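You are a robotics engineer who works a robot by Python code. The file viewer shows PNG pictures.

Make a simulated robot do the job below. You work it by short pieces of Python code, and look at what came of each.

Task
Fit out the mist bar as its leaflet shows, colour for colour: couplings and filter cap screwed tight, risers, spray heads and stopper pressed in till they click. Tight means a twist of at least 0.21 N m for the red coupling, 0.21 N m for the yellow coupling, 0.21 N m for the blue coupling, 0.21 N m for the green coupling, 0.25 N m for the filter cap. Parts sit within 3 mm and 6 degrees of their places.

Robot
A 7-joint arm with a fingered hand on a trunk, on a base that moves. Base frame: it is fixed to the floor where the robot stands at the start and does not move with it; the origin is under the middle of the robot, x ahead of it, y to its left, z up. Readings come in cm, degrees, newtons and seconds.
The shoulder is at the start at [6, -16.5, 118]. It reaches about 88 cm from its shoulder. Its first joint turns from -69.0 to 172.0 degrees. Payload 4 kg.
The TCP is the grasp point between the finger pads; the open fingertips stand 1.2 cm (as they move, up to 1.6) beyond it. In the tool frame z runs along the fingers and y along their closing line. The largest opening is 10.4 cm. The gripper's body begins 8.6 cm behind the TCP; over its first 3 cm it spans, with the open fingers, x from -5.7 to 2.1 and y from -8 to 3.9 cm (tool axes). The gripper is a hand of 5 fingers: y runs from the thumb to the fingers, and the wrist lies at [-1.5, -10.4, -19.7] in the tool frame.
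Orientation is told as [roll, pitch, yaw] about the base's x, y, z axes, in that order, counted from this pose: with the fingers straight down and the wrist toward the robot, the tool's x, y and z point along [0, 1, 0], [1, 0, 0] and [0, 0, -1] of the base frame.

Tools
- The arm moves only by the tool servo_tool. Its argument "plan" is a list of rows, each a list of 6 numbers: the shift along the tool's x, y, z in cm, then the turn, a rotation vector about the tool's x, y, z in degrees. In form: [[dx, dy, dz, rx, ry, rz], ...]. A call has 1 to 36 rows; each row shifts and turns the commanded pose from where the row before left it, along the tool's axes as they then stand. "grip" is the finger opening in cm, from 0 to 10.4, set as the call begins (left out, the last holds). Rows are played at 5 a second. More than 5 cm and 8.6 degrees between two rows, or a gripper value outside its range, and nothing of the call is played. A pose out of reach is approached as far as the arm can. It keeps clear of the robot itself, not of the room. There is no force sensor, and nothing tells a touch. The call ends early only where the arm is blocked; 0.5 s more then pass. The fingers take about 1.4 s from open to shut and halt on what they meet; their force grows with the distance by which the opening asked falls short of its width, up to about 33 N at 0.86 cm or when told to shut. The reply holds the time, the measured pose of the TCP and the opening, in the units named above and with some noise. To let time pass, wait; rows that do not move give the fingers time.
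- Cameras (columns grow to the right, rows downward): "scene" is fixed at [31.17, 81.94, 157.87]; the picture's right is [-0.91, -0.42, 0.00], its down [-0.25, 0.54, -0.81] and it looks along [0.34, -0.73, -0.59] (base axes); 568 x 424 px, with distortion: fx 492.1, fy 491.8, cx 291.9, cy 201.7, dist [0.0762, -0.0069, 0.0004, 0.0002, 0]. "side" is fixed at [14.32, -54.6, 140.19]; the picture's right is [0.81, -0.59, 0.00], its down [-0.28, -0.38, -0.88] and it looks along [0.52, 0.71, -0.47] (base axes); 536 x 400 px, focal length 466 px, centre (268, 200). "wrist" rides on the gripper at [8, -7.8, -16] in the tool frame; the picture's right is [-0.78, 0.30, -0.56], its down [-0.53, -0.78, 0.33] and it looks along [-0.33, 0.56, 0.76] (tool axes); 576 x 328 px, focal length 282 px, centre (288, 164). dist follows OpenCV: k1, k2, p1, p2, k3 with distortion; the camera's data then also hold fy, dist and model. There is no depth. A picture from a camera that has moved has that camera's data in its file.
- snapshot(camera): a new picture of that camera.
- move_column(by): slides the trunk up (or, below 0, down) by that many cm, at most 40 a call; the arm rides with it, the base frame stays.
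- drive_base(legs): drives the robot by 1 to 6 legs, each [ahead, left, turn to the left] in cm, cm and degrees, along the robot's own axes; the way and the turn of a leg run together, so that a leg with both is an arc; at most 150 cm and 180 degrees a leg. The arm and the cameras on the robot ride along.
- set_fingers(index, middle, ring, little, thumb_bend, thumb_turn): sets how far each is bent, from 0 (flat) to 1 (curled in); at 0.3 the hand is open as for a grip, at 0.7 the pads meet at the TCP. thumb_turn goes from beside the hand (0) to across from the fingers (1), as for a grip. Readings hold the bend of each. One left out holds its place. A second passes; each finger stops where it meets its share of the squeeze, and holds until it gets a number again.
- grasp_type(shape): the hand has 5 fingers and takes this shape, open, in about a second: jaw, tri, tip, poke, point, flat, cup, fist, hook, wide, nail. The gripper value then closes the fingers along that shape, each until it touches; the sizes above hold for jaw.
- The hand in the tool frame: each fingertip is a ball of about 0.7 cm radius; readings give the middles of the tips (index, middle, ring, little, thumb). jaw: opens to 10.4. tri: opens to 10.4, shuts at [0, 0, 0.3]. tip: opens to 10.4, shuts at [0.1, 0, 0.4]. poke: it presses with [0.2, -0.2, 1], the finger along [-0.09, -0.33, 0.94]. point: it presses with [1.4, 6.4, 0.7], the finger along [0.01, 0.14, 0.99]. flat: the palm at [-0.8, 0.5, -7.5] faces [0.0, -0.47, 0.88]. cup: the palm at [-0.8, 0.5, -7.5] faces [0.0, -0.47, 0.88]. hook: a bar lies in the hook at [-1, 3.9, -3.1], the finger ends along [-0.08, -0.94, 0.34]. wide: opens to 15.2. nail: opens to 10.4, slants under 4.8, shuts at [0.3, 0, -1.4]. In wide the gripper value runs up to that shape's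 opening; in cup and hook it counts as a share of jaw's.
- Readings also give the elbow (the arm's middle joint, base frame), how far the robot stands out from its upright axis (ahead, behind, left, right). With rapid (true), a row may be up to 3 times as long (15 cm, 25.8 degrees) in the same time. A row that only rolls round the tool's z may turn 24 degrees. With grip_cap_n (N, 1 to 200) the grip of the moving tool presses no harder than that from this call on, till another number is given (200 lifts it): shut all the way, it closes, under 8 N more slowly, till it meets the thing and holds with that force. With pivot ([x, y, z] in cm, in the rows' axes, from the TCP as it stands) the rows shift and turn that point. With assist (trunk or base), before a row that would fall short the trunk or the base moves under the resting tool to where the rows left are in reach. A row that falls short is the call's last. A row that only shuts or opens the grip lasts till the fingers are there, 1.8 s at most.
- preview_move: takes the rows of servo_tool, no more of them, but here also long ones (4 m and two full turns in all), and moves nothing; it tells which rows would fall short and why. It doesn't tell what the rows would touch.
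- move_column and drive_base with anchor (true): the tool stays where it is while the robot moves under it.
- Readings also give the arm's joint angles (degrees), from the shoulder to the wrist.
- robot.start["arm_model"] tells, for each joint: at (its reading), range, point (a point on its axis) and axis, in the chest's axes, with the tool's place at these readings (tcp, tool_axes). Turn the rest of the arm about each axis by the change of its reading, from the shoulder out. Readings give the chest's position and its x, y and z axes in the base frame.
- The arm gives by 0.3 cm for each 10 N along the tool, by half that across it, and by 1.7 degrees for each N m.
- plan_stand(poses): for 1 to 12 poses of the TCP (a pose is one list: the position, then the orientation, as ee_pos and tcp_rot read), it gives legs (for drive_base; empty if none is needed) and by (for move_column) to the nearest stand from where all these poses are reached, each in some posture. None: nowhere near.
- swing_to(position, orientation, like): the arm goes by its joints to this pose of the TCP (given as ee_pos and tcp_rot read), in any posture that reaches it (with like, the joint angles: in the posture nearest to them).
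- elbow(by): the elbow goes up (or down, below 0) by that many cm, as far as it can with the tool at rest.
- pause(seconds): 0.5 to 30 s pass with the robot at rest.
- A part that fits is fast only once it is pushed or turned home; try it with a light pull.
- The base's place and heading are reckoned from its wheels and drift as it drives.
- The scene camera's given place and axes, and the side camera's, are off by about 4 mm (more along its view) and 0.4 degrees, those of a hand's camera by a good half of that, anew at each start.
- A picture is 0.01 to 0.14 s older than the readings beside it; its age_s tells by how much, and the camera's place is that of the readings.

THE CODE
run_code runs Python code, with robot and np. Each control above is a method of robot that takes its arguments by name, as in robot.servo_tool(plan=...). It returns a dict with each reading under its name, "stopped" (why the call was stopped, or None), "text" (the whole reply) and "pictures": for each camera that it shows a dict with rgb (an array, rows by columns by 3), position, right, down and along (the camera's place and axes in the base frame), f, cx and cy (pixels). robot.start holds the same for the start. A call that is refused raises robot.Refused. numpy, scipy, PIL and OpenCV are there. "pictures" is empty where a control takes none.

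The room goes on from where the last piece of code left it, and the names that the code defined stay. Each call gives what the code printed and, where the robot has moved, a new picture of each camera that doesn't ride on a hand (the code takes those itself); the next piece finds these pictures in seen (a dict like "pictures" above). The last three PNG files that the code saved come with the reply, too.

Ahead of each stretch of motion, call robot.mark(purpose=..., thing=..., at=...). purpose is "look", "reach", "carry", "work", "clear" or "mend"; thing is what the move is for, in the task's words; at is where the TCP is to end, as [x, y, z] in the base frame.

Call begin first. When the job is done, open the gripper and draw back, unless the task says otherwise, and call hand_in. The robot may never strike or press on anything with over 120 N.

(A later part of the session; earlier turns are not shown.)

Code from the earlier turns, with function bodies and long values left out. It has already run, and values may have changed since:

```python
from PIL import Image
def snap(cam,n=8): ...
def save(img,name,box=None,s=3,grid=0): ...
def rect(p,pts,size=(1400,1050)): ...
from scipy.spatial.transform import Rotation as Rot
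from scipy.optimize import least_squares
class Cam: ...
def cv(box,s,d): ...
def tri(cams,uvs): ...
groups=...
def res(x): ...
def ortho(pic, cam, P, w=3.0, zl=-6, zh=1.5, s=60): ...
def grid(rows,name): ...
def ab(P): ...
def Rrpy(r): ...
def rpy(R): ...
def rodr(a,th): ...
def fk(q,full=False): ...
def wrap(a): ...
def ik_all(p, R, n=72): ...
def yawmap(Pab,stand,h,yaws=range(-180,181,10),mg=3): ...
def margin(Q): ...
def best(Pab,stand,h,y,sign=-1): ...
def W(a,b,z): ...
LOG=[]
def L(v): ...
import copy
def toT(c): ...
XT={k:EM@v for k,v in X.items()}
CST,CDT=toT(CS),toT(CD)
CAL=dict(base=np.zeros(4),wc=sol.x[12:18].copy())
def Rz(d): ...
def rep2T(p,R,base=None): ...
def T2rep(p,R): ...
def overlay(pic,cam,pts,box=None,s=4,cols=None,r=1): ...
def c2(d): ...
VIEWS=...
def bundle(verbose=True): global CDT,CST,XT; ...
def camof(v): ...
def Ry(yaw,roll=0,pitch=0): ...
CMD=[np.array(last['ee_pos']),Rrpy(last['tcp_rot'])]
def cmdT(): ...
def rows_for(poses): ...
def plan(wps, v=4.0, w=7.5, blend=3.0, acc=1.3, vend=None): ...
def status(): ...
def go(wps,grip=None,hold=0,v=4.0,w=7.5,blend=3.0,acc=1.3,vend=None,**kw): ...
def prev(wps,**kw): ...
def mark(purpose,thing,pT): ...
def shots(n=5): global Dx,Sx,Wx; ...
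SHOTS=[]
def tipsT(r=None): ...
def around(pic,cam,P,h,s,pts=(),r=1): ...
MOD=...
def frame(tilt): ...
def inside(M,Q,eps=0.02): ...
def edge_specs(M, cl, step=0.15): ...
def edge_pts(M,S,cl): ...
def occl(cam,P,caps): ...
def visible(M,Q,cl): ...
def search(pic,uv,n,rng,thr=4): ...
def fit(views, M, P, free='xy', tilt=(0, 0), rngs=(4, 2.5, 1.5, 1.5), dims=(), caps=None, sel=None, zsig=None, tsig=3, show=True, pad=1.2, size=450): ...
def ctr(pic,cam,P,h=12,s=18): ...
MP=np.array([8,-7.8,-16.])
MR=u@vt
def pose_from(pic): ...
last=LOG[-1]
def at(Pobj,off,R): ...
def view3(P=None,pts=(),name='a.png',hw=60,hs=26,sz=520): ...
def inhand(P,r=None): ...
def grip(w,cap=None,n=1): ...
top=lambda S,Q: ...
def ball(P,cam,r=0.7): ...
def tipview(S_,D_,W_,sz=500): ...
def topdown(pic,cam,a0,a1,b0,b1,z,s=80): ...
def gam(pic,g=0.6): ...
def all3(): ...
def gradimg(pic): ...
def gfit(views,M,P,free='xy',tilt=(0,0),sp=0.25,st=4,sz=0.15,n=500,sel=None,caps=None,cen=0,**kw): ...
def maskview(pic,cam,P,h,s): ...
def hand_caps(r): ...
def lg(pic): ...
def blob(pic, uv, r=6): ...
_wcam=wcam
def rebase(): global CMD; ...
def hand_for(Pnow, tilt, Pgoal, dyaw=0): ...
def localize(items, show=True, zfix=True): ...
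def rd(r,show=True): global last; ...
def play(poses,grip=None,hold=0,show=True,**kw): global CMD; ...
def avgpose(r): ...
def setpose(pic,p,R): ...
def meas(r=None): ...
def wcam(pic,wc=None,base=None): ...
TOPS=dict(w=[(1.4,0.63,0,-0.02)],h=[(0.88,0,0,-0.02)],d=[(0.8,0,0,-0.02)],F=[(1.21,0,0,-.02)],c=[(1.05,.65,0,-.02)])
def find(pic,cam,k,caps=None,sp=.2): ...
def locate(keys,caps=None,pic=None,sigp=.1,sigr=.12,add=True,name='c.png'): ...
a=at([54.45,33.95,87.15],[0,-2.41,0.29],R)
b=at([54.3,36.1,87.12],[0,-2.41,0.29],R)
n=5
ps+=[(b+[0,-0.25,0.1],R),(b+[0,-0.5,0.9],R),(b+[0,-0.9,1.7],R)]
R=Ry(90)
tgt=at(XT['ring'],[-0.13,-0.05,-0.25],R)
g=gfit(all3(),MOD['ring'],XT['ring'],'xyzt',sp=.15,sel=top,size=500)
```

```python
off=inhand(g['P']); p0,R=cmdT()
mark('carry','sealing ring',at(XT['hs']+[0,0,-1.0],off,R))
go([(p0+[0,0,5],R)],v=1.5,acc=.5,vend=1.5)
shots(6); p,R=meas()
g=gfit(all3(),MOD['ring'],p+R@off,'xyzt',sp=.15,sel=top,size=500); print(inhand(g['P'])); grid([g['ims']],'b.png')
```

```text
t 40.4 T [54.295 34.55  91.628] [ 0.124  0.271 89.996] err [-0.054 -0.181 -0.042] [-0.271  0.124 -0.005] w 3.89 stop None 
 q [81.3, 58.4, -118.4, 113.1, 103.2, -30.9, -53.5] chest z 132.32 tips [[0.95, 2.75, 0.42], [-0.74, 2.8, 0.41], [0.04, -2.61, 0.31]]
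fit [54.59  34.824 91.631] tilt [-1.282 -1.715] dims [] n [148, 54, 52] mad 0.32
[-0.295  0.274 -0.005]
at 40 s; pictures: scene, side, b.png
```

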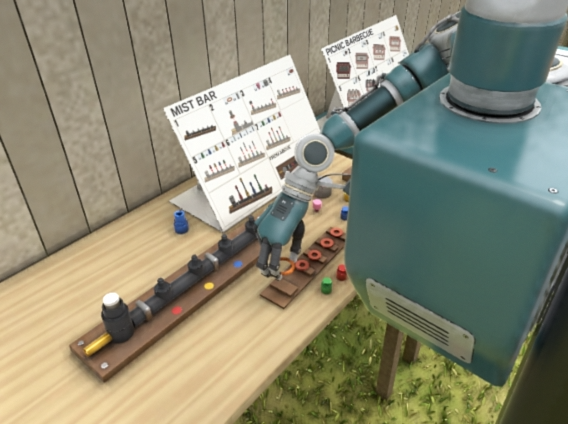

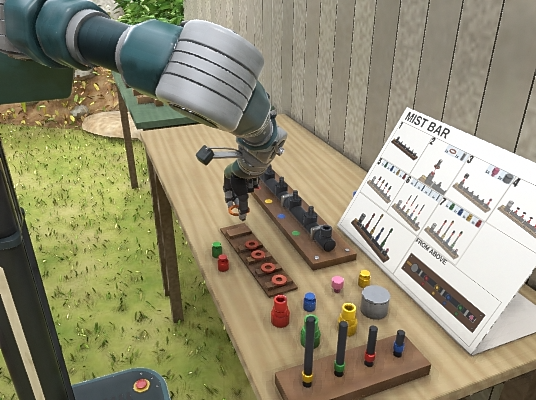

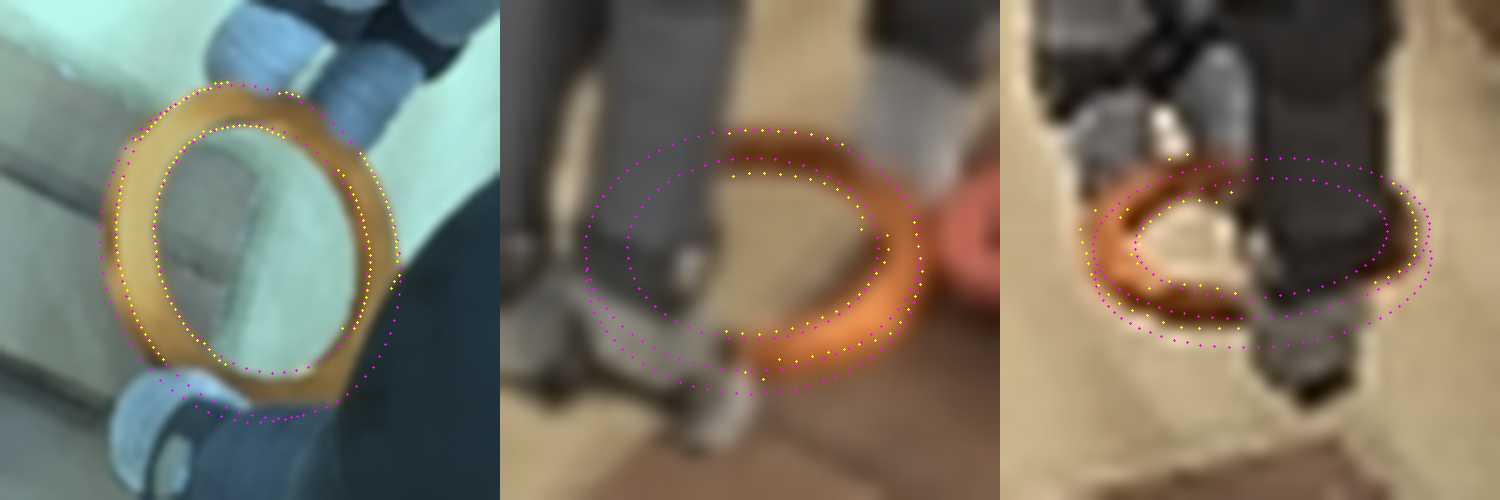

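```python
off=np.array([-0.22,0.27,-0.12]); R=Ry(90); p0=cmdT()[0]
tgt=at(XT['hs']+[0,0,1.3],off,R)
go([(p0+[0,1,6.5],R),(tgt+[-.5,-1,5.5],R),(tgt+[0,0,3],R),(tgt,R)],v=3.5,acc=1.0,vend=0.45,blend=2)
shots(6); p,R=meas()
Pp=p+R@off
rc=[(Pp+2*np.array([np.cos(t),np.sin(t),0]),Pp+2*np.array([np.cos(t+.5),np.sin(t+.5),0])-[0,0,.4],.55) for t in np.arange(0,6.28,.5)]
XT['F']=np.array([68.55,62.15,96.2])
Image.fromarray(overlay(Wx,wcam(Wx),[np.array(list(XT.values())),tipsT()],(100,100,400,328),4.5,r=2)).save('a.png')
locate(['hs','s2'],caps=rc+[(XT['F'],XT['hs'],1.3)]); p,R=meas()
g=gfit(all3(),MOD['ring'],p+R@off,'xyzt',sp=.15,sel=top,size=500,zsig=.1,caps=hand_caps(last)+[(XT['F']-[0,0,.5],XT['F']-[0,0,.6],1.3)]); print(inhand(g['P'])); grid([g['ims']],'b.png')
```

```text
t 44.3 T [68.413 61.798 95.655] [ 0.119  0.223 90.017] err [ 0.003 -0.042  0.035] [-0.223  0.119  0.017] w 3.87 stop None 
 q [81.3, 10.9, -106.5, 74.6, 109.6, -38.5, -38.8] chest z 132.13 tips [[0.95, 2.75, 0.42], [-0.74, 2.8, 0.41], [0.04, -2.61, 0.31]]
located [68.467 61.815 95.669] [ 0.109  0.281 90.036] shift [ 0.054  0.017  0.014 -0.058 -0.01   0.019] res {'hs': 0.4, 's2': 0.36}
  minus cmd [ 0.057 -0.025  0.049] [-0.281  0.109  0.036]
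fit [68.713 62.025 95.66 ] tilt [-3.951  3.255] dims [] n [126, 79, 31] mad 0.27
[-0.246  0.209  0.008]
at 44 s; pictures: scene, side, a.png, c.png, b.png
```

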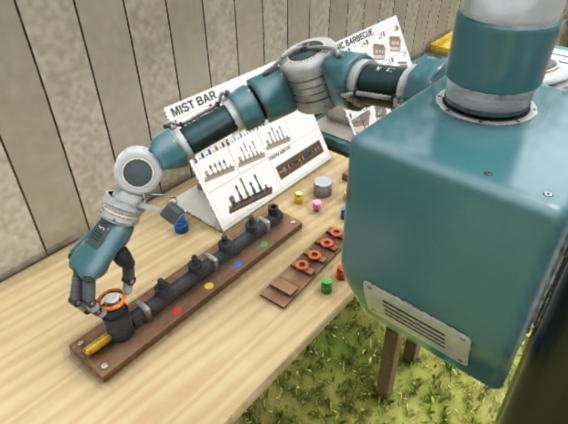

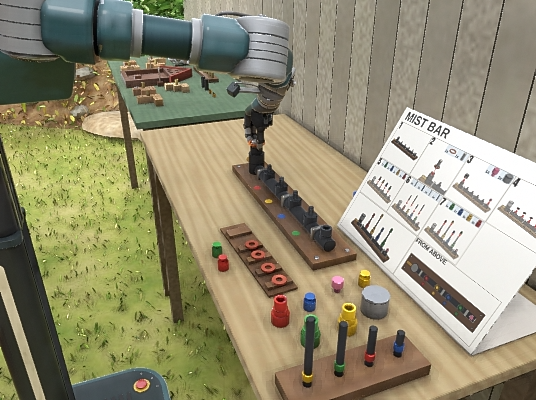

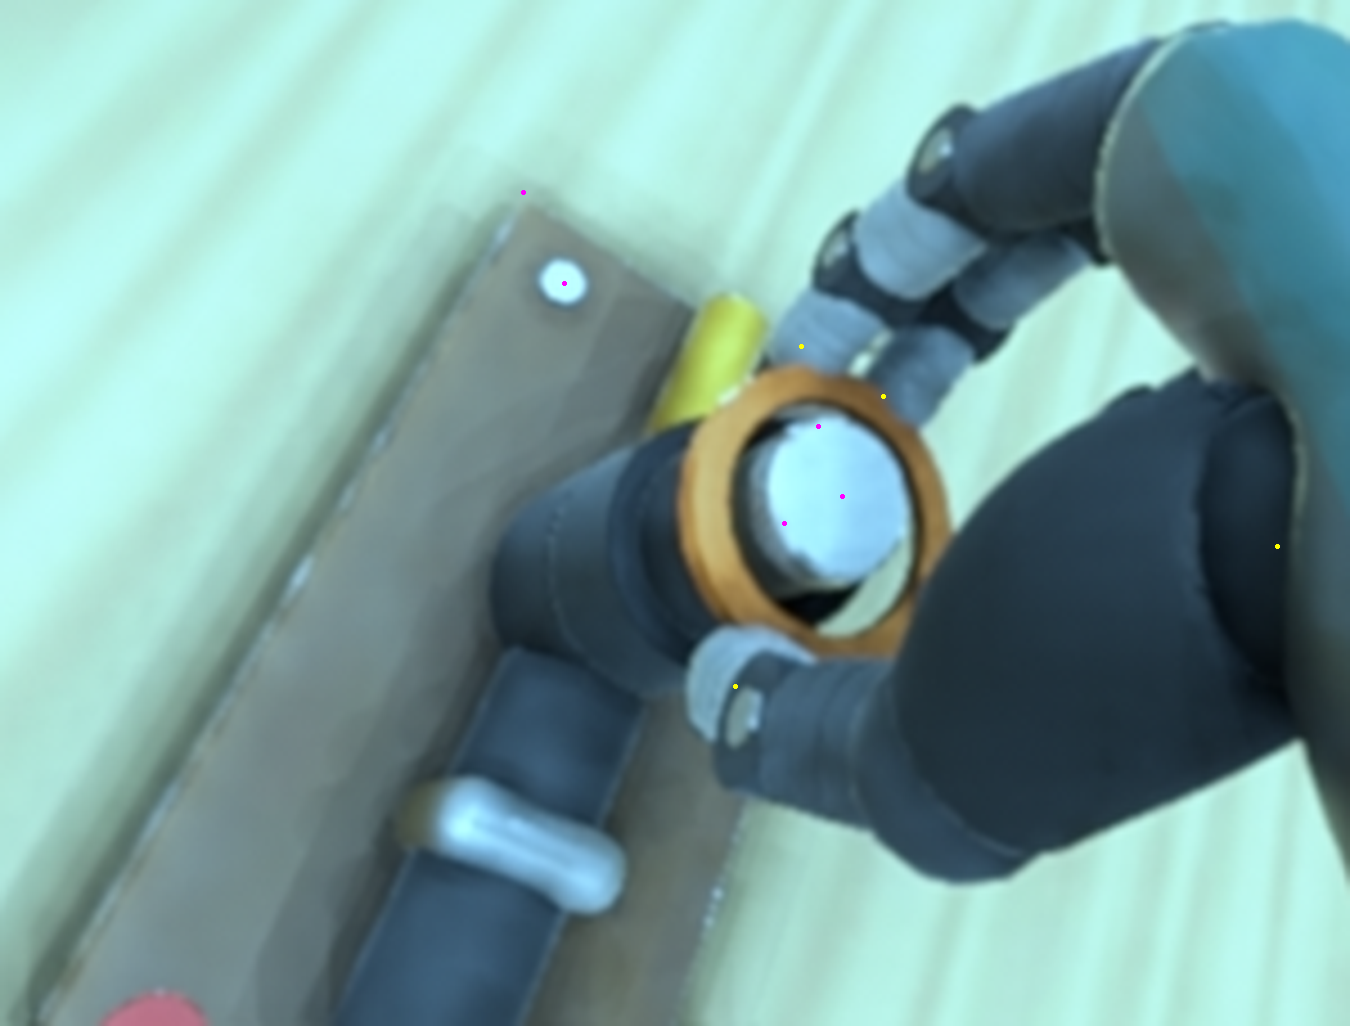

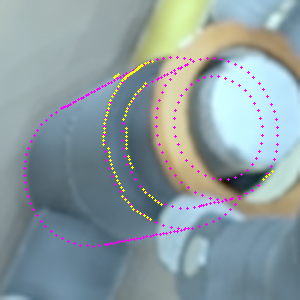

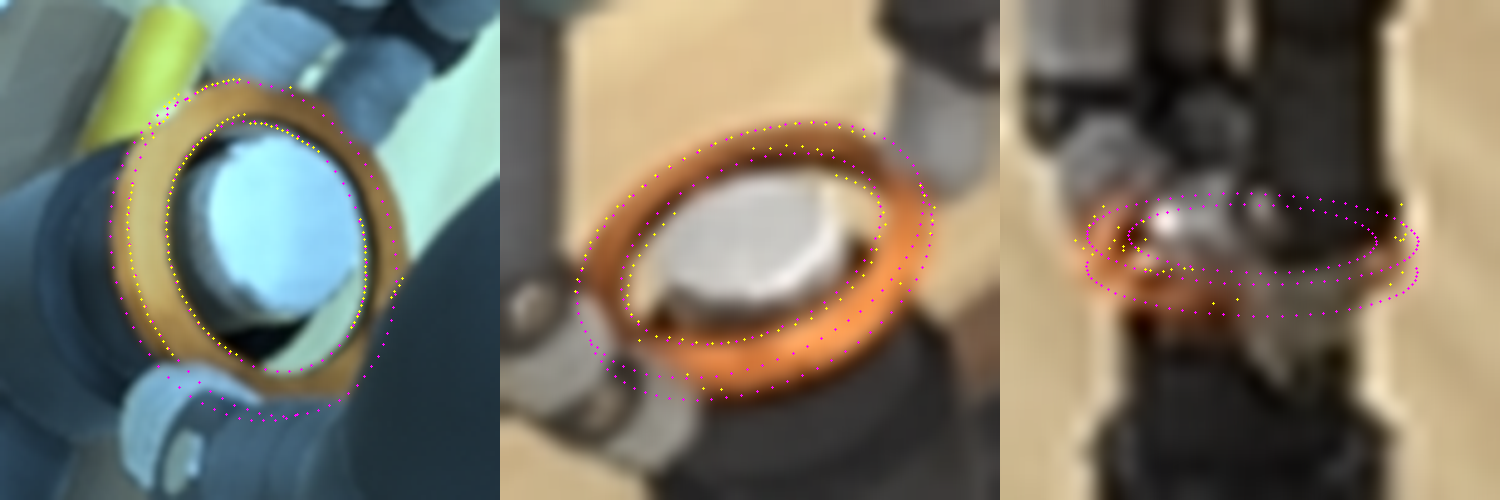

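```python
def edge_specs(M,cl,step=0.15):
    S=[]
    for i,m in enumerate(M):
        for kind,r in ((0,m[0]),(1,m[1]),(2,m[4] if len(m)>4 else m[0]),(5,m[1] if len(M)==1 else 0)):
            if r>0 and not(kind in(2,5) and m[2]-m[3]<0.05):
                n=max(12,int(2*np.pi*r/step)); S+=[(i,kind,t) for t in np.arange(n)*2*np.pi/n]
        if m[2]-m[3]>0.4:
            n=max(1,int((m[2]-m[3])/step)); S+=[(i,k,(j+1)/(n+1)) for k in (3,4) for j in range(n)]
    return np.array(S)
def edge_pts(M,S,cl):
    A=np.array([list(m[:4])+[m[4] if len(m)>4 else m[0]] for m in M])[S[:,0].astype(int)]; k=S[:,1]; t=S[:,2]; cir=(k<3)|(k==5)
    r=np.where(k==0,A[:,0],np.where((k==1)|(k==5),A[:,1],np.where(k==2,A[:,4],A[:,0]+(A[:,4]-A[:,0])*t)))
    z=np.where(k<2,A[:,2],np.where((k==2)|(k==5),A[:,3],A[:,2]+(A[:,3]-A[:,2])*t))
    az=np.arctan2(cl[1],cl[0]); da=np.arccos(np.clip(r/np.hypot(cl[0],cl[1]),-1,1))
    th=np.where(cir,t,np.where(k==3,az+da,az-da))
    Q=np.c_[r*np.cos(th),r*np.sin(th),z]; Tn=np.where(cir[:,None],np.c_[-np.sin(th),np.cos(th),0*th],np.array([0,0,1.]))
    return Q,Tn
SIL=[False]
def visible(M,Q,cl):
    d=cl-Q; d/=np.linalg.norm(d,axis=1,keepdims=True)
    s=np.arange(0.04,9,0.04)
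    if SIL[0]: s=np.r_[-s,s]
    return ~inside(M,Q[:,None,:]+s[None,:,None]*d[:,None,:],0.015).any(1)
def sfit(*a,**k):
    SIL[0]=True
    try: return gfit(*a,**k)
    finally: SIL[0]=False
def chroma(pic,w):
    # colour along w, with brightness taken out
    q={k:v for k,v in pic.items() if k not in('gx','gy')}; im=pic['fl']; v=(im@np.array(w,float))/(im.sum(2)+120)*500
    q['fl']=np.dstack([v,v*0,v*0]); return q
cp=hand_caps(last)+[(XT['F']-[0,0,.5],XT['F']-[0,0,.6],1.3)]
vs=[(chroma(p_,[1,-.3,-.7]),c_) for p_,c_ in all3()]
g=sfit(vs,MOD['ring'],p+R@off,'xyzt',sp=.15,size=500,caps=cp,dims=[(0,3)]); print(inhand(g['P']))
g2=sfit(all3(),MOD['ring'],p+R@off,'xyzt',sp=.15,size=500,caps=cp,dims=[(0,3)]); print(inhand(g2['P'])); grid([g['ims'],g2['ims']],'b.png')
```

```text
fit [68.691 61.98  95.946] tilt [-4.158  2.919] dims [-0.67] n [130, 67, 31] mad 0.33
[-0.224  0.163 -0.278]
fit [68.728 62.063 95.742] tilt [-0.574  0.511] dims [-0.426] n [136, 90, 35] mad 0.22
[-0.261  0.247 -0.075]
at 44 s; pictures: b.png
```

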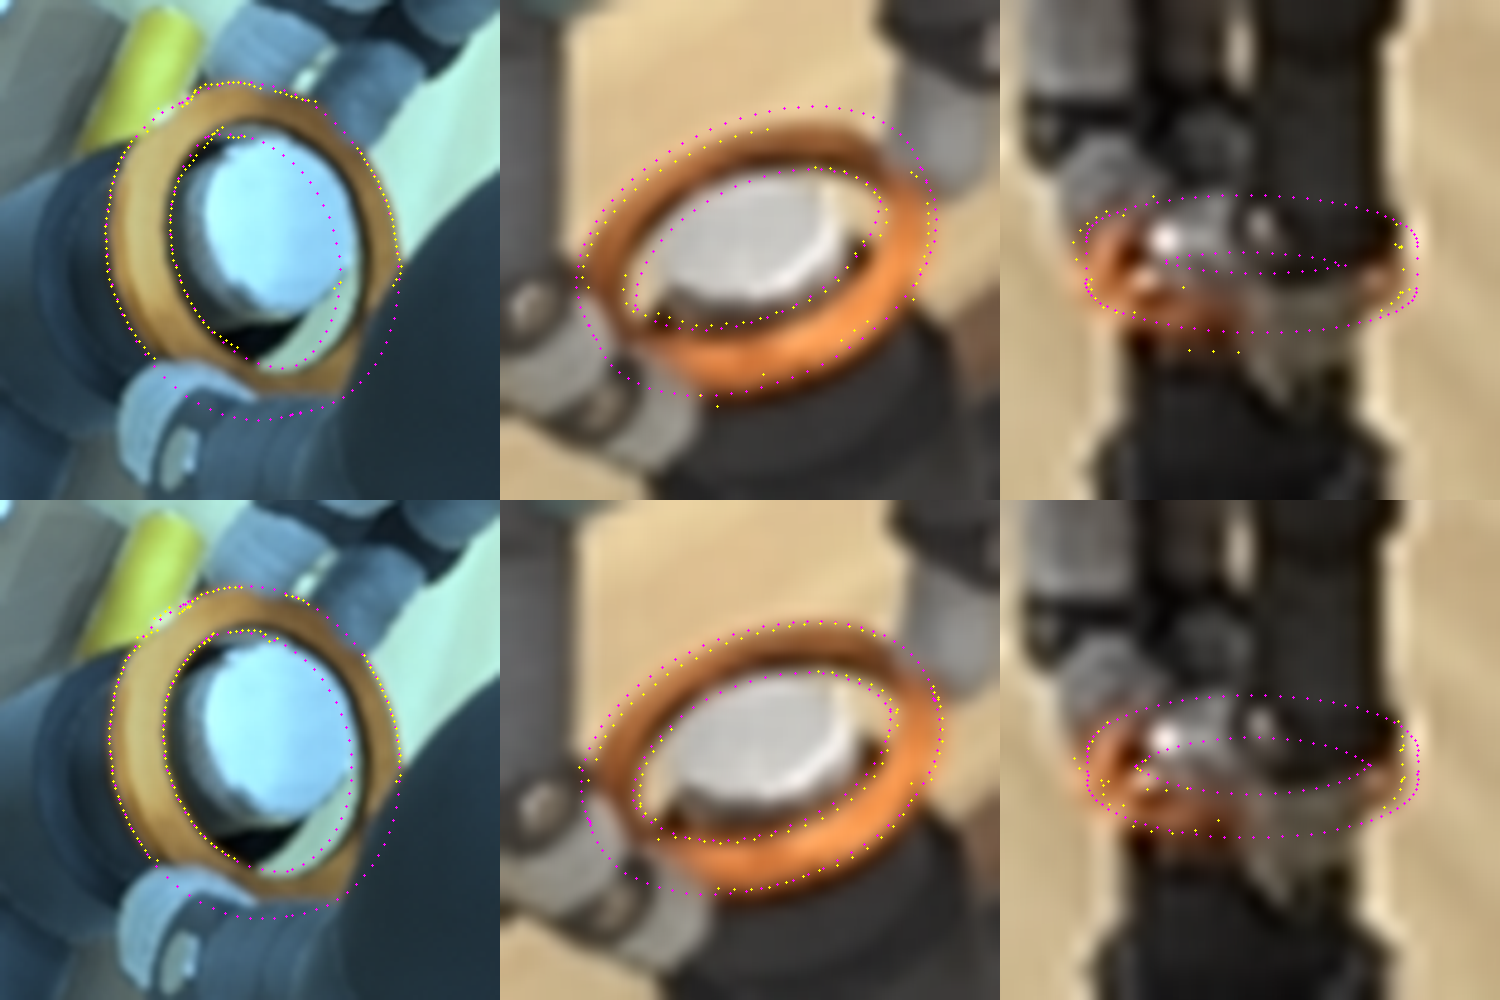

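```python
rebase(); off=inhand(g2['P']); p0,R=cmdT()
a=at(XT['hs']+[0,0,0.75],off,R); b=at(XT['hs']+[0,0,-1.2],off,R)
go([(a,R),(b,R)],v=0.5,acc=.3,blend=.2)
shots(5); p,R=meas()
g2=sfit(all3(),MOD['ring'],p+R@off,'xyzt',sp=.15,size=500,caps=hand_caps(last)+[(XT['F']-[0,0,.5],XT['hs']-[0,0,.5],1.7)]); print(inhand(g2['P'])); grid([g2['ims']],'b.png'); view3()
```

```text
t 46.2 T [68.451 61.83  93.135] [ 0.091  0.217 89.998] err [ 0.082 -0.032 -0.032] [ 0.064 -0.018 -0.038] w 3.89 stop None 
 q [79.3, 9.9, -107.6, 72.4, 110.2, -37.0, -40.9] chest z 131.86 tips [[0.95, 2.75, 0.42], [-0.74, 2.8, 0.41], [0.04, -2.61, 0.31]]
fit [68.672 62.009 93.254] tilt [-2.912  3.085] dims [] n [100, 56, 37] mad 0.23
[-0.221  0.179 -0.12 ]
at 46 s; pictures: scene, side, b.png, a.png
```

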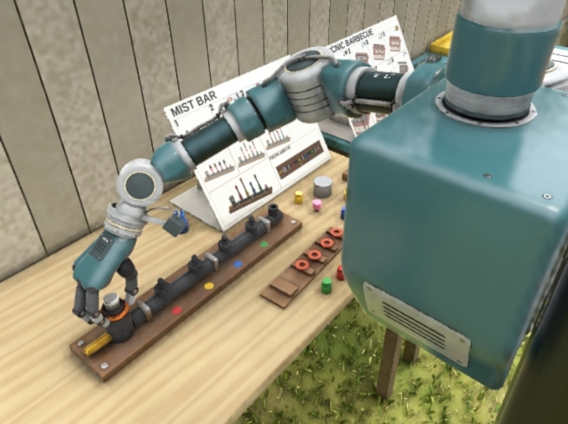

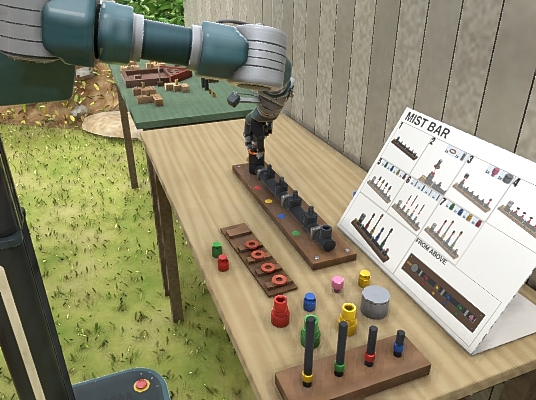

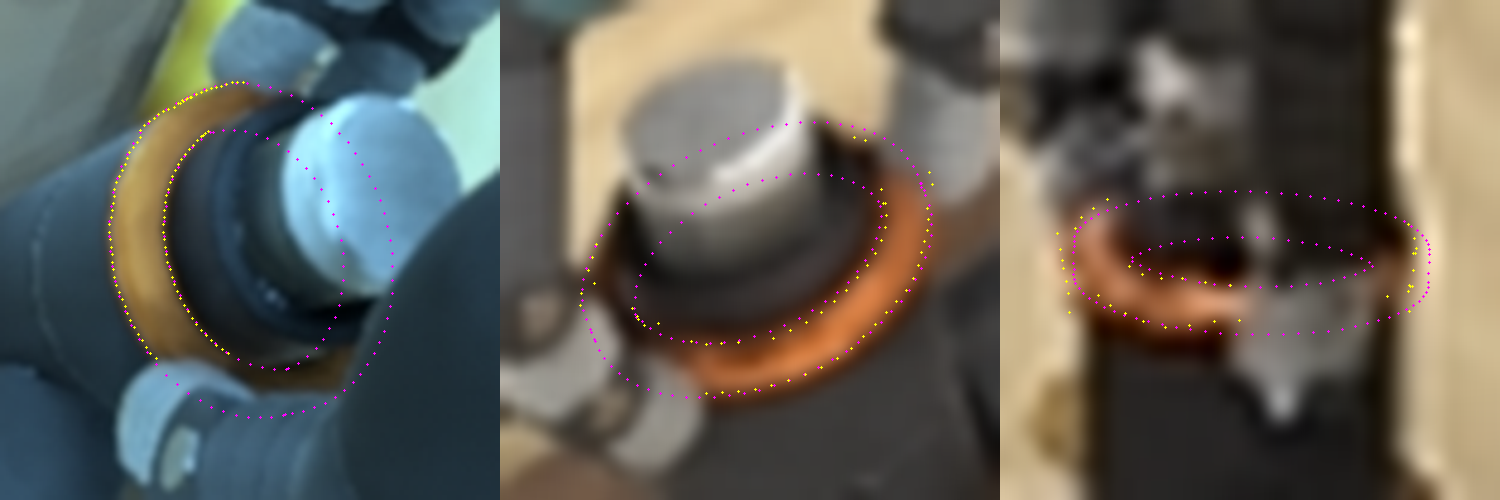

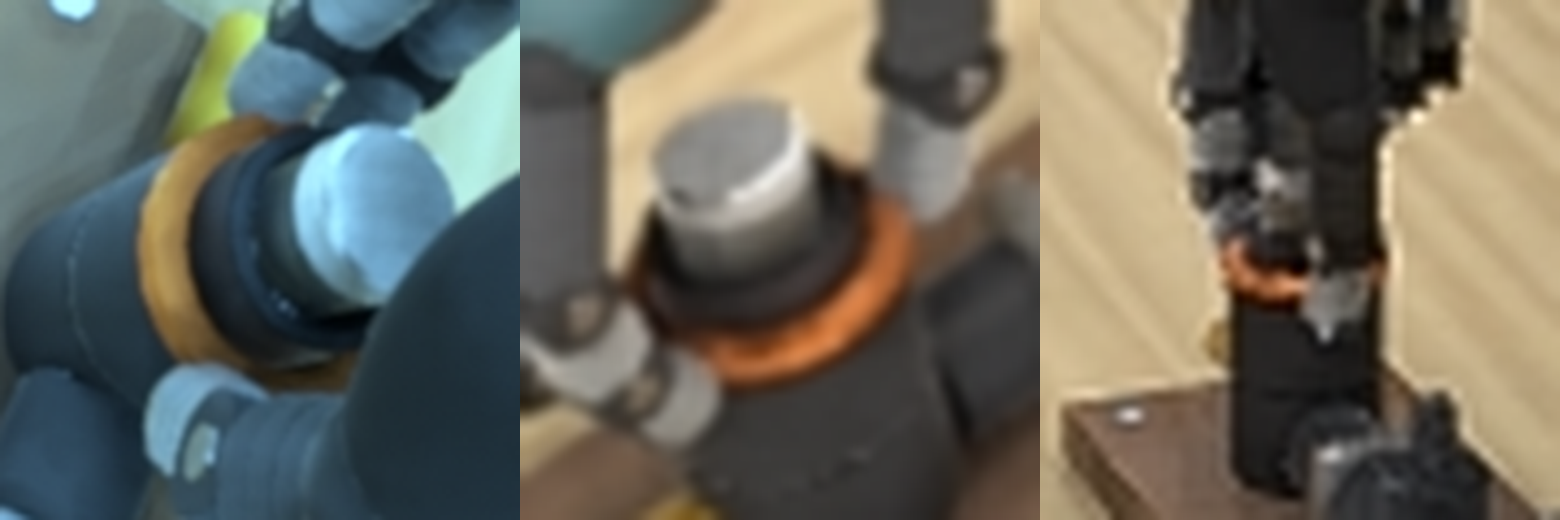

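```python
def play(poses,grip=None,hold=0,show=True,lead=0,**kw):
    global CMD
    rows,end=rows_for(poses); rows=[[0.]*6]*lead+rows+[[0.]*6]*hold
    assert len(rows)<=36,len(rows)
    if grip is not None: kw['grip']=float(grip)
    r=robot.servo_tool(plan=rows,**kw); CMD=list(end); return rd(r,show)
def pv(wps):
    # long rows, for previews only
    ps=[]; p,R=cmdT()
    for q,Q in wps:
        q=np.asarray(q,float); rv=Rot.from_matrix(Q@R.T).as_rotvec(); n=int(np.ceil(max(np.linalg.norm(q-p)/15,np.degrees(np.linalg.norm(rv))/30,1e-3)))
        ps+=[(p+(q-p)*(i+1)/n,Rot.from_rotvec(rv*(i+1)/n).as_matrix()@R) for i in range(n)]; p,R=q,Q
    print(len(ps),robot.preview_move(plan=rows_for(ps)[0])['text'].split('fingertips')[0])
print(last['text'])
p0,R0=cmdT(); R=Ry(100); tgt=at(XT['cap'],[-0.15,0,-1.2],R); H=XT['hs']+[0,0,1.5]
pv([(p0+[0,0,7],R0),(tgt+[-2,4,10],R),(tgt,R),(tgt+[-2,4,14],R),(H+[0,0,6],Ry(120)),(H,Ry(120)),(H,Ry(45)),(H,Ry(-30)),(H,Ry(45)),(H,Ry(120))])
print(XT['cap'],XT['pink'],XT['hy'],XT['cy'])
```

```text
t: 46.2
ee_pos: [82.04, 41.76, 93.15]
tcp_rot: [0.1, 0.2, 75.3]
width: 3.89
shape: tri
bend: [0.55, 0.54, 1.0, 1.0, 0.56, 1.0]
fingertips: [[0.95, 2.75, 0.42], [-0.74, 2.8, 0.41], [-2.47, -0.44, -6.63], [-3.67, -0.51, -6.99], [0.04, -2.61, 0.31]]
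joint angles: [79.3, 9.9, -107.6, 72.4, 110.2, -37.0, -40.9]
elbow: [60.14, 10.08, 124.92]
joints allow a turn about the tool's z of: [10.0, -60.0]
trunk travel left (down, up): [-81.5, 9.5]
robot x, y, heading: [27.61, 39.97, -14.7]
stands out: [59.5, 24.0, 24.0, 28.1]
chest position: [27.89, 39.8, 131.86]
chest axes: [[0.9665, -0.2566, -0.0032], [0.2566, 0.9665, 0.001], [0.0028, -0.0018, 1.0]]
24 every row is in reach

[68.469  2.896 88.831] [64.948  9.879 88.01 ] [70.72   9.807 87.868] [61.638  0.477 89.987]
at 46 s; pictures: scene, side
```

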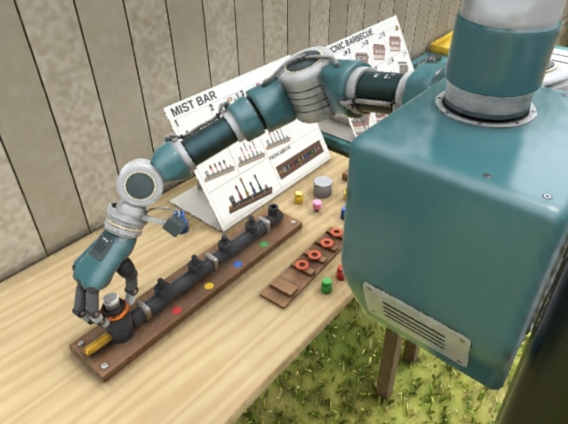

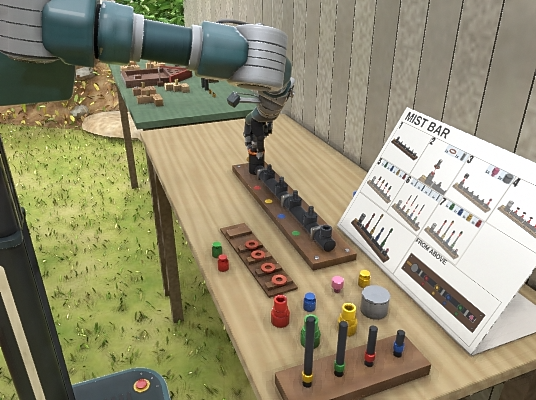

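```python
p0,R0=cmdT(); R=Ry(100); tgt=at(XT['cap'],[-0.15,0,-1.2],R)
mark('clear','sealing ring',p0+[0,0,6]); grip(6.0)
mark('reach','filter cap',tgt)
go([(p0+[0,0,7.5],R0),(tgt+[-2,6,11],R),(tgt+[0,0,3.6],R)],v=4.8,vend=1.0)
shots(6)
Image.fromarray(overlay(Wx,wcam(Wx),[np.array(list(XT.values())),tipsT()],(20,0,460,328),3.4,r=2)).save('a.png')
g=sfit([(Sx,CST),(Dx,CDT)],MOD['ring'],XT['hs']+[0,0,-1.33],'xyzt',sp=.1,size=500,caps=[(XT['F']-[0,0,.5],XT['hs']-[0,0,.3],1.65)]); grid([g['ims']],'b.png')
```

```text
t 47.8 T [68.445 61.833 93.14 ] [ 0.089  0.219 90.   ] err [ 0.076 -0.029 -0.027] [ 0.063 -0.02  -0.035] w 5.93 stop None 
 q [79.3, 9.9, -107.6, 72.4, 110.2, -37.0, -40.9] chest z 131.86 tips [[0.9, 3.65, 0.37], [-0.85, 3.66, 0.46], [-0.05, -3.77, 0.26]]
t 52.6 T [68.331  2.778 91.068] [-0.134  0.055 99.889] err [ 0.01  -0.091 -0.164] [-0.031 -0.141 -0.111] w 5.92 stop None 
 q [68.7, 49.0, -95.3, 30.6, 133.0, -87.9, -127.2] chest z 131.97 tips [[0.9, 3.65, 0.37], [-0.85, 3.66, 0.46], [-0.05, -3.77, 0.26]]
fit [68.814 61.98  92.738] tilt [1.599 3.213] dims [] n [84, 23] mad 0.19
at 53 s; pictures: scene, side, a.png, b.png
```

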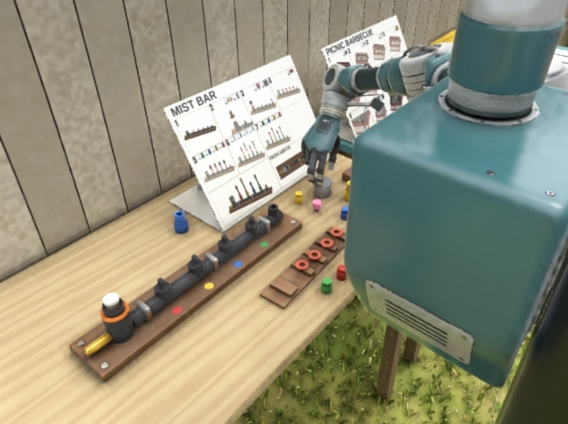

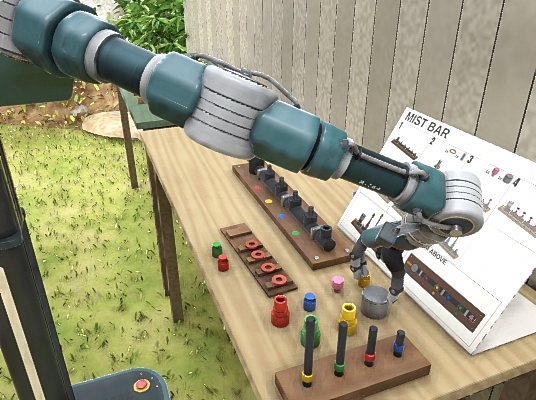

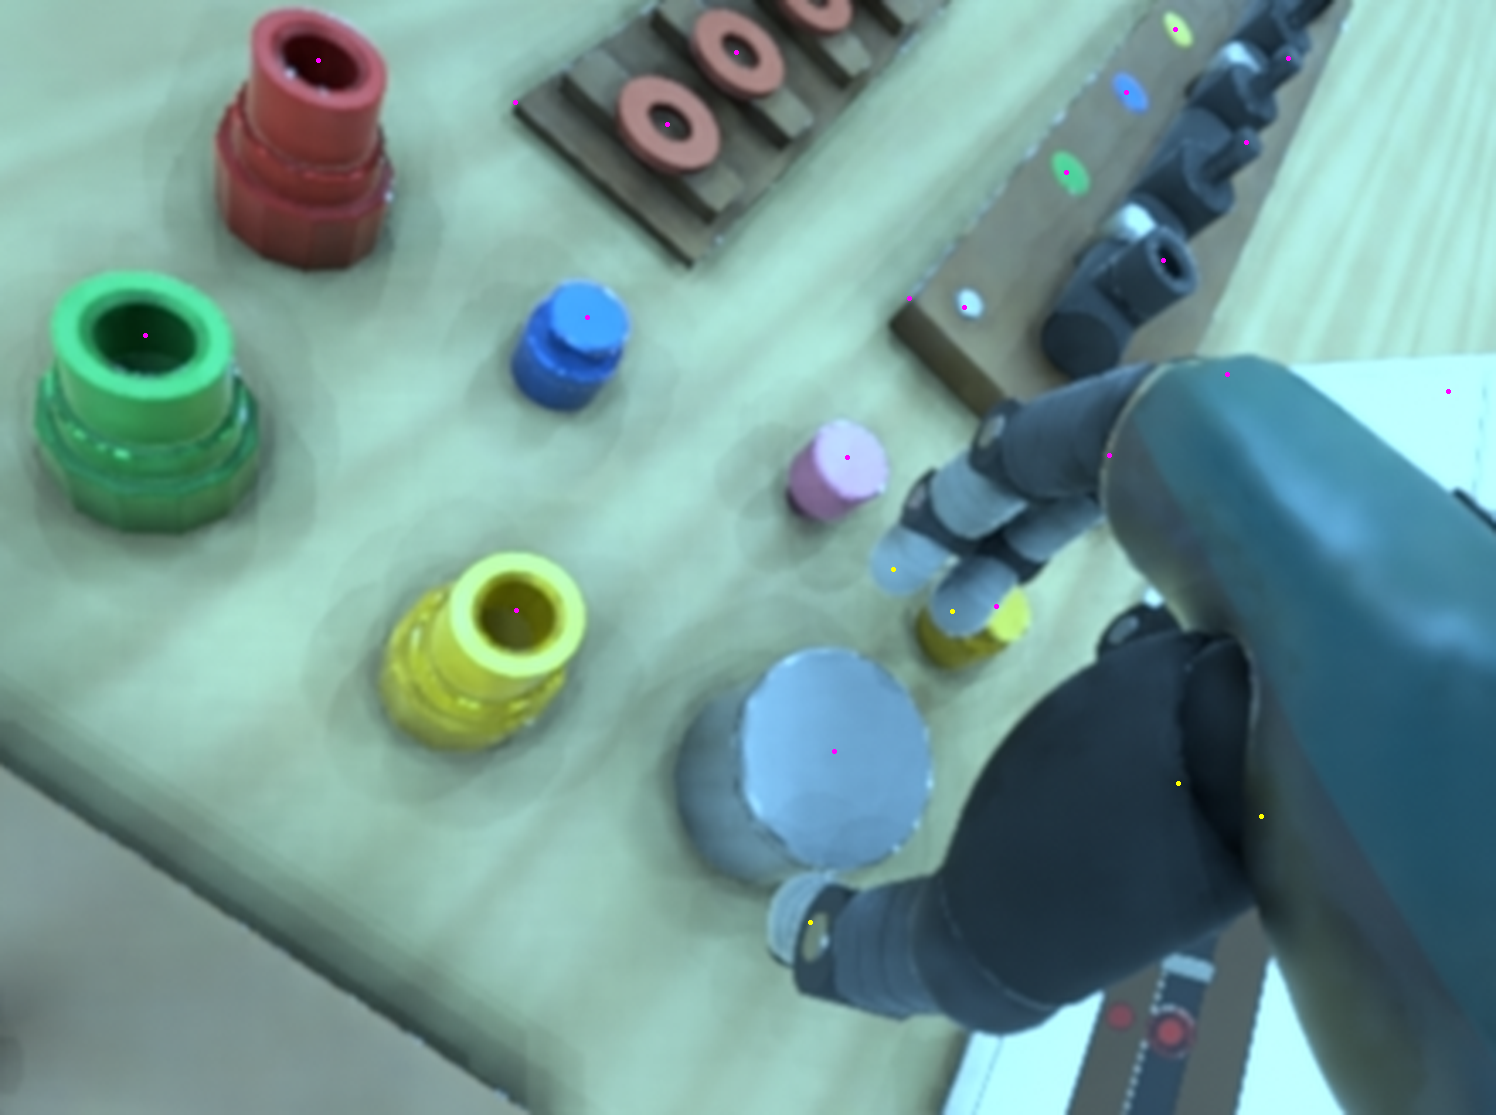

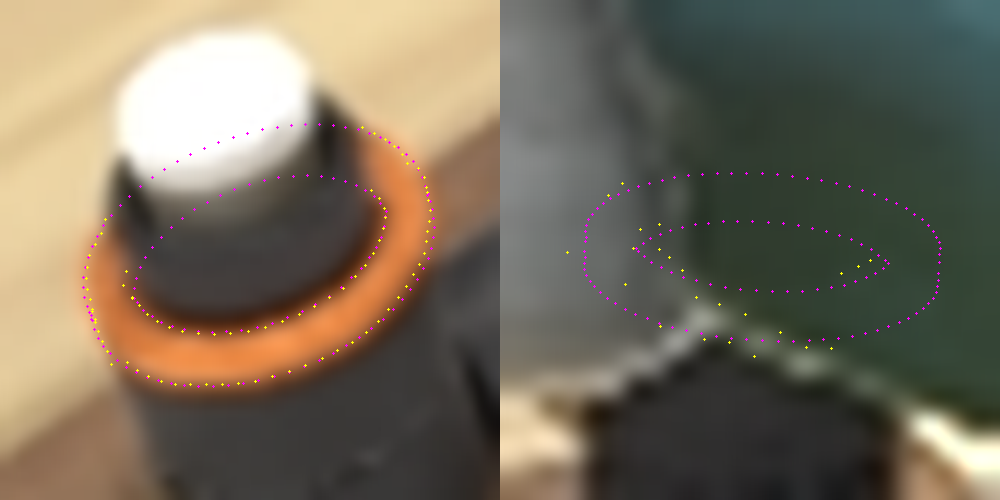

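```python
TOPS['c']=[(1.07,.62,0,-.02)]
keys=['cr','cg','cy','hb','pink','cap','w4','w3','dg','db','dy','s3','sp']
locate(keys)
def addview(pic,drop=()):
    q=dict(pic); setpose(q,*avgpose(pic['rd'])); q.pop('rd'); VIEWS.append(dict(kind='W',pic=q,obs={k:v for k,v in pic['obs'].items() if k not in drop},sig=.4,src=pic))
import inspect
def bundle(verbose=True,sp=.07,sr=.1):
    global CST,CDT,XT
    nm=sorted({k for v in VIEWS for k in v['obs'] if sum(k in u['obs'] for u in VIEWS)>=2})
    wv=[v for v in VIEWS if v['kind'][0]=='W']; nw=len(wv)
    x0=np.r_[CAL['S'],CAL['D'],CAL['wc'],CAL['base'],np.concatenate([v.get('e',np.zeros(6)) for v in wv]),np.array([XB.get(k,XT[k]) for k in nm]).ravel()]
    idx={k:i for i,k in enumerate(nm)}
    for v in VIEWS:
        ks=[k for k in v['obs'] if k in idx]; v['ks']=ks; v['ii']=[idx[k] for k in ks]; v['uv']=np.array([v['obs'][k] for k in ks]); v['c0']=Cam(v['pic'])
    def mk(v,dp,dr):
        c=copy.copy(v['c0']); c.pos=c.p0+c.R0@dp; c.R=c.R0@Rot.from_rotvec(np.radians(dr)).as_matrix(); return c
    def cams(x):
        out=[];j=0
        for v in VIEWS:
            if v['kind']=='S': c=toT(mk(v,x[0:3],x[3:6]))
            elif v['kind']=='D': c=toT(mk(v,x[6:9],x[9:12]))
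            else:
                c=mk(v,x[12:15],x[15:18]); c.pos,c.R=rep2T(c.pos,c.R,np.zeros(4) if v['kind']=='W0' else x[18:22]); e=x[22+6*j:28+6*j]; j+=1
                D=Rot.from_rotvec(np.radians(e[3:])).as_matrix(); t=c.pos-c.R@MR.T@MP; c.pos=t+e[:3]+D@(c.pos-t); c.R=D@c.R
            out.append(c)
        return out
    def res(x):
        P=x[22+6*nw:].reshape(-1,3); r=[]
        for c,v in zip(cams(x),VIEWS):
            d=((c.proj(P[v['ii']])-v['uv'])/v['sig']).ravel(); r.append(np.sign(d)*np.sqrt(2*(np.sqrt(1+d*d)-1)))
        for i,sc in enumerate([1,1,0.6]): r+=[x[6*i:6*i+3]/(np.array([.3,.3,.5])*sc),x[6*i+3:6*i+6]/(0.3*sc)]
        r.append(x[18:22]/[1,1,.05,.5]); r.append((x[22:22+6*nw].reshape(-1,6)/np.array([sp]*3+[sr]*3)).ravel())
        for g in groups+[['s2','dr']]:
            z=np.array([P[idx[k]][2] for k in g if k in idx]); r.append((z-z.mean())/0.015)
        al=[k for k in ['hs','pr','py','pb','pg','sp'] if k in idx]; Q=P[[idx[k] for k in al]]; A=np.c_[np.ones(len(al)),Q[:,1]]; r.append((Q[:,0]-A@np.linalg.lstsq(A,Q[:,0],rcond=None)[0])/.01)
        r.append(np.array([P[idx[a]][1]-P[idx[b]][1]-8 for a,b in [('pr','py'),('py','pb'),('pb','pg'),('dr','dy'),('dy','db'),('db','dg')]])/.02)
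        r.append(np.array([P[idx['p'+c]][1]-P[idx['d'+c]][1] for c in 'rybg'])/.02)
        return np.concatenate(r)
    s=least_squares(res,x0,x_scale='jac',max_nfev=30); x=s.x
    CAL.update(S=x[:6],D=x[6:12],wc=x[12:18],base=x[18:22])
    for j,v in enumerate(wv):
        v['e']=x[22+6*j:28+6*j]
        if 'src' in v:
            r=v['src']['rd']; p,R=rep2T(*avgpose(r)); r['true']=(p+v['e'][:3],Rot.from_rotvec(np.radians(v['e'][3:])).as_matrix()@R)
    P=x[22+6*nw:].reshape(-1,3); XB.update(dict(zip(nm,P))); XT.update({k:v for k,v in XB.items() if k not in MOVED}); cs=cams(x); CST,CDT=cs[0],cs[1]
    if verbose:
        print(CAL)
        for c,v in zip(cs,VIEWS):
            d=c.proj(P[v['ii']])-v['uv']; n=np.linalg.norm(d,axis=1); print(v['kind'],'rms %.2f'%np.sqrt((n**2).mean()),v['ks'][np.argmax(n)],'%.2f'%n.max(),v.get('e',''))
XB={}; MOVED={'ring','fil'}
addview(Wx)
locate(['hs','s2'],pic=SHOTS[5][2],name=None); addview(SHOTS[5][2])
old=dict(XT); bundle()
for k in ['hs','pr','py','pb','pg','sp','cap','pink','cr','cb','w1','w4','hg','hy','rb','ry']: print(k,XT[k],XT[k]-old[k])
status()
```

```text
located [68.243  2.844 90.899] [-0.159  0.089 99.904] shift [-0.088  0.066 -0.168 -0.029 -0.031  0.015] res {'cr': 0.35, 'cg': 0.3, 'cy': 1.04, 'hb': 0.29, 'pink': 0.17, 'cap': 1.5, 'w4': 0.37, 'w3': 0.29, 'dg': 0.51, 'db': 1.22, 'dy': 0.14, 's3': 1.27, 'sp': 0.97}
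  minus cmd [-0.079 -0.025 -0.332] [-0.06  -0.172 -0.096]
located [68.368 62.306 96.117] [-0.059  0.202 90.202] shift [-0.001 -0.024 -0.016 -0.03  -0.002  0.012] res {'hs': 0.13, 's2': 0.16}
{'base': array([-0.122,  0.406, -0.016, -0.205]), 'wc': array([ 0.108,  0.028,  0.246, -0.2  ,  0.092, -0.217]), 'S': array([ 0.057, -0.025,  0.086,  0.144,  0.179,  0.038]), 'D': array([ 0.145, -0.02 , -0.163,  0.112,  0.064, -0.075])}
S rms 0.17 hs 0.44 
D rms 0.22 s2 0.51 
W0 rms 0.27 s3 0.51 [-0.005  0.007  0.029  0.004  0.009  0.004]
W rms 0.16 w3 0.26 [-0.01  -0.015  0.035 -0.034  0.005  0.008]
W rms 0.17 hs 0.24 [ 0.035  0.005  0.018  0.    -0.022 -0.019]
W rms 0.47 db 1.13 [-0.028  0.014 -0.075 -0.038 -0.016  0.018]
W rms 0.09 s2 0.11 [ 0.002 -0.002 -0.009 -0.007 -0.008 -0.002]
hs [68.592 62.123 94.489] [-0.038  0.013  0.049]
pr [68.601 52.654 92.804] [0.057 0.018 0.037]
py [68.61  44.654 92.804] [0.1   0.041 0.036]
pb [68.619 36.654 92.804] [0.074 0.041 0.037]
pg [68.63  28.657 92.801] [ 0.028 -0.017  0.038]
sp [68.639 21.658 91.558] [0.093 0.003 0.033]
cap [68.499  2.961 88.885] [0.03  0.065 0.054]
pink [64.996  9.876 88.046] [ 0.048 -0.003  0.036]
cr [52.164  6.353 90.017] [ 0.048 -0.007  0.025]
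cb [84.579 35.433 90.016] [0.072 0.026 0.026]
w1 [54.936 28.206 87.03 ] [0.014 0.03  0.052]
w4 [55.6   15.007 87.029] [0.027 0.019 0.053]
hg [47.722 29.429 87.903] [0.029 0.021 0.039]
hy [70.775  9.809 87.907] [0.055 0.002 0.039]
rb [64.808 -8.82  91.745] [ 0.062 -0.02   0.032]
ry [49.863 -8.728 99.14 ] [ 0.051 -0.027  0.035]
t 52.6 T [68.303  2.827 90.98 ] [-0.143  0.095 99.906] err [-0.018 -0.077 -0.239] [-0.069 -0.158 -0.093] w 5.92 stop None 
 q [68.7, 49.0, -95.3, 30.6, 133.0, -87.9, -127.2] chest z 131.97 tips [[0.9, 3.65, 0.37], [-0.85, 3.66, 0.46], [-0.05, -3.77, 0.26]]
at 53 s; pictures: none, as the robot has not moved
```

```python
V=[(Wx,wcam(Wx))]
a1=gfit(V,[(2.3,0,0,-3.55)],XT['cap'],'xy',sp=.05,dims=[(0,0),(0,3)],size=500)
Mc=[(1.07,.62,0,-1.9),(1.3,0,-1.9,-2.8),(1.55,0,-2.8,-4.75)]
a2=gfit(V,Mc,XT['cr'],'xy',sp=.05,dims=[(0,0),(0,1),(0,3),(1,0),(1,3),(2,0),(2,3)],size=500,rngs=(3,2,1.5))
a3=gfit(V,Mc,XT['cg'],'xy',sp=.05,dims=[(0,0),(0,1),(0,3),(1,0),(1,3),(2,0),(2,3)],size=500,rngs=(3,2,1.5))
a4=gfit(V,[(0.88,0,0,-0.3),(0.5,0,-0.3,-0.8),(1.05,0,-0.8,-2.6)],XT['hb'],'xy',sp=.05,dims=[(0,0),(1,3),(2,0),(2,3)],size=500)
a5=gfit(V,MOD['pink'],XT['pink'],'xy',sp=.05,dims=[(0,0),(0,3)],size=500)
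a6=gfit([(lg(Wx),wcam(Wx))],MOD['sp'],XT['sp'],'xy',sp=.05,dims=[(0,0),(0,1)],size=500)
grid([a1['ims']+a2['ims']+a3['ims'],a4['ims']+a5['ims']+a6['ims']],'a.png')
MOD['cap']=a1['M']; XT['cap']=a1['P']; MOVED.add('cap')
rebase(); R=Ry(100); tgt=at(XT['cap'],[-0.1,0,-1.1],R)
go([(tgt+[0,0,2.5],R),(tgt,R)],v=1.5,acc=.8)
grip(0,12)
shots(5); p,R=meas()
g=gfit(all3(),MOD['cap'],XT['cap'],'xyzt',sp=.1,st=2,size=500); print(inhand(g['P'])); grid([g['ims']],'b.png')
```

```text
fit [68.544  2.91  88.885] tilt [0. 0.] dims [ 2.356 -3.557] n [251] mad 0.27
fit [52.185  6.312 90.017] tilt [0. 0.] dims [ 1.096  0.599 -1.813  1.285 -2.716  1.543 -4.684] n [432] mad 0.33
fit [54.746  0.177 90.017] tilt [0. 0.] dims [ 1.098  0.632 -1.87   1.322 -2.78   1.562 -4.823] n [432] mad 0.32
fit [58.288  7.643 87.906] tilt [0. 0.] dims [ 0.908 -0.71   1.055 -2.693] n [176] mad 0.13
fit [65.022  9.859 88.046] tilt [0. 0.] dims [ 1.077 -1.502] n [134] mad 0.23
fit [68.695 21.658 91.558] tilt [0. 0.] dims [1.08  0.472] n [123] mad 0.21
t 54.3 T [68.461  2.838 87.739] [ 0.058 -0.025 99.918] err [ 0.016 -0.055 -0.046] [ 0.015  0.062 -0.082] w 5.92 stop None 
 q [64.8, 39.3, -97.2, 12.3, 136.8, -91.7, -135.5] chest z 132.11 tips [[0.9, 3.65, 0.37], [-0.85, 3.66, 0.46], [-0.05, -3.77, 0.26]]
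t 55.8 T [68.455  2.825 87.729] [ 0.062 -0.027 99.908] err [ 0.009 -0.068 -0.056] [ 0.016  0.066 -0.092] w 4.08 stop None 
 q [64.8, 39.3, -97.2, 12.3, 136.8, -91.7, -135.5] chest z 132.11 tips [[0.87, 2.61, 0.45], [-0.91, 2.67, 0.38], [0.02, -2.84, 0.3]]
fit [68.485  2.831 88.846] tilt [-0.081 -0.563] dims [] n [175, 50, 93] mad 0.26
[-0.03   0.001 -1.117]
at 56 s; pictures: scene, side, a.png, b.png
```

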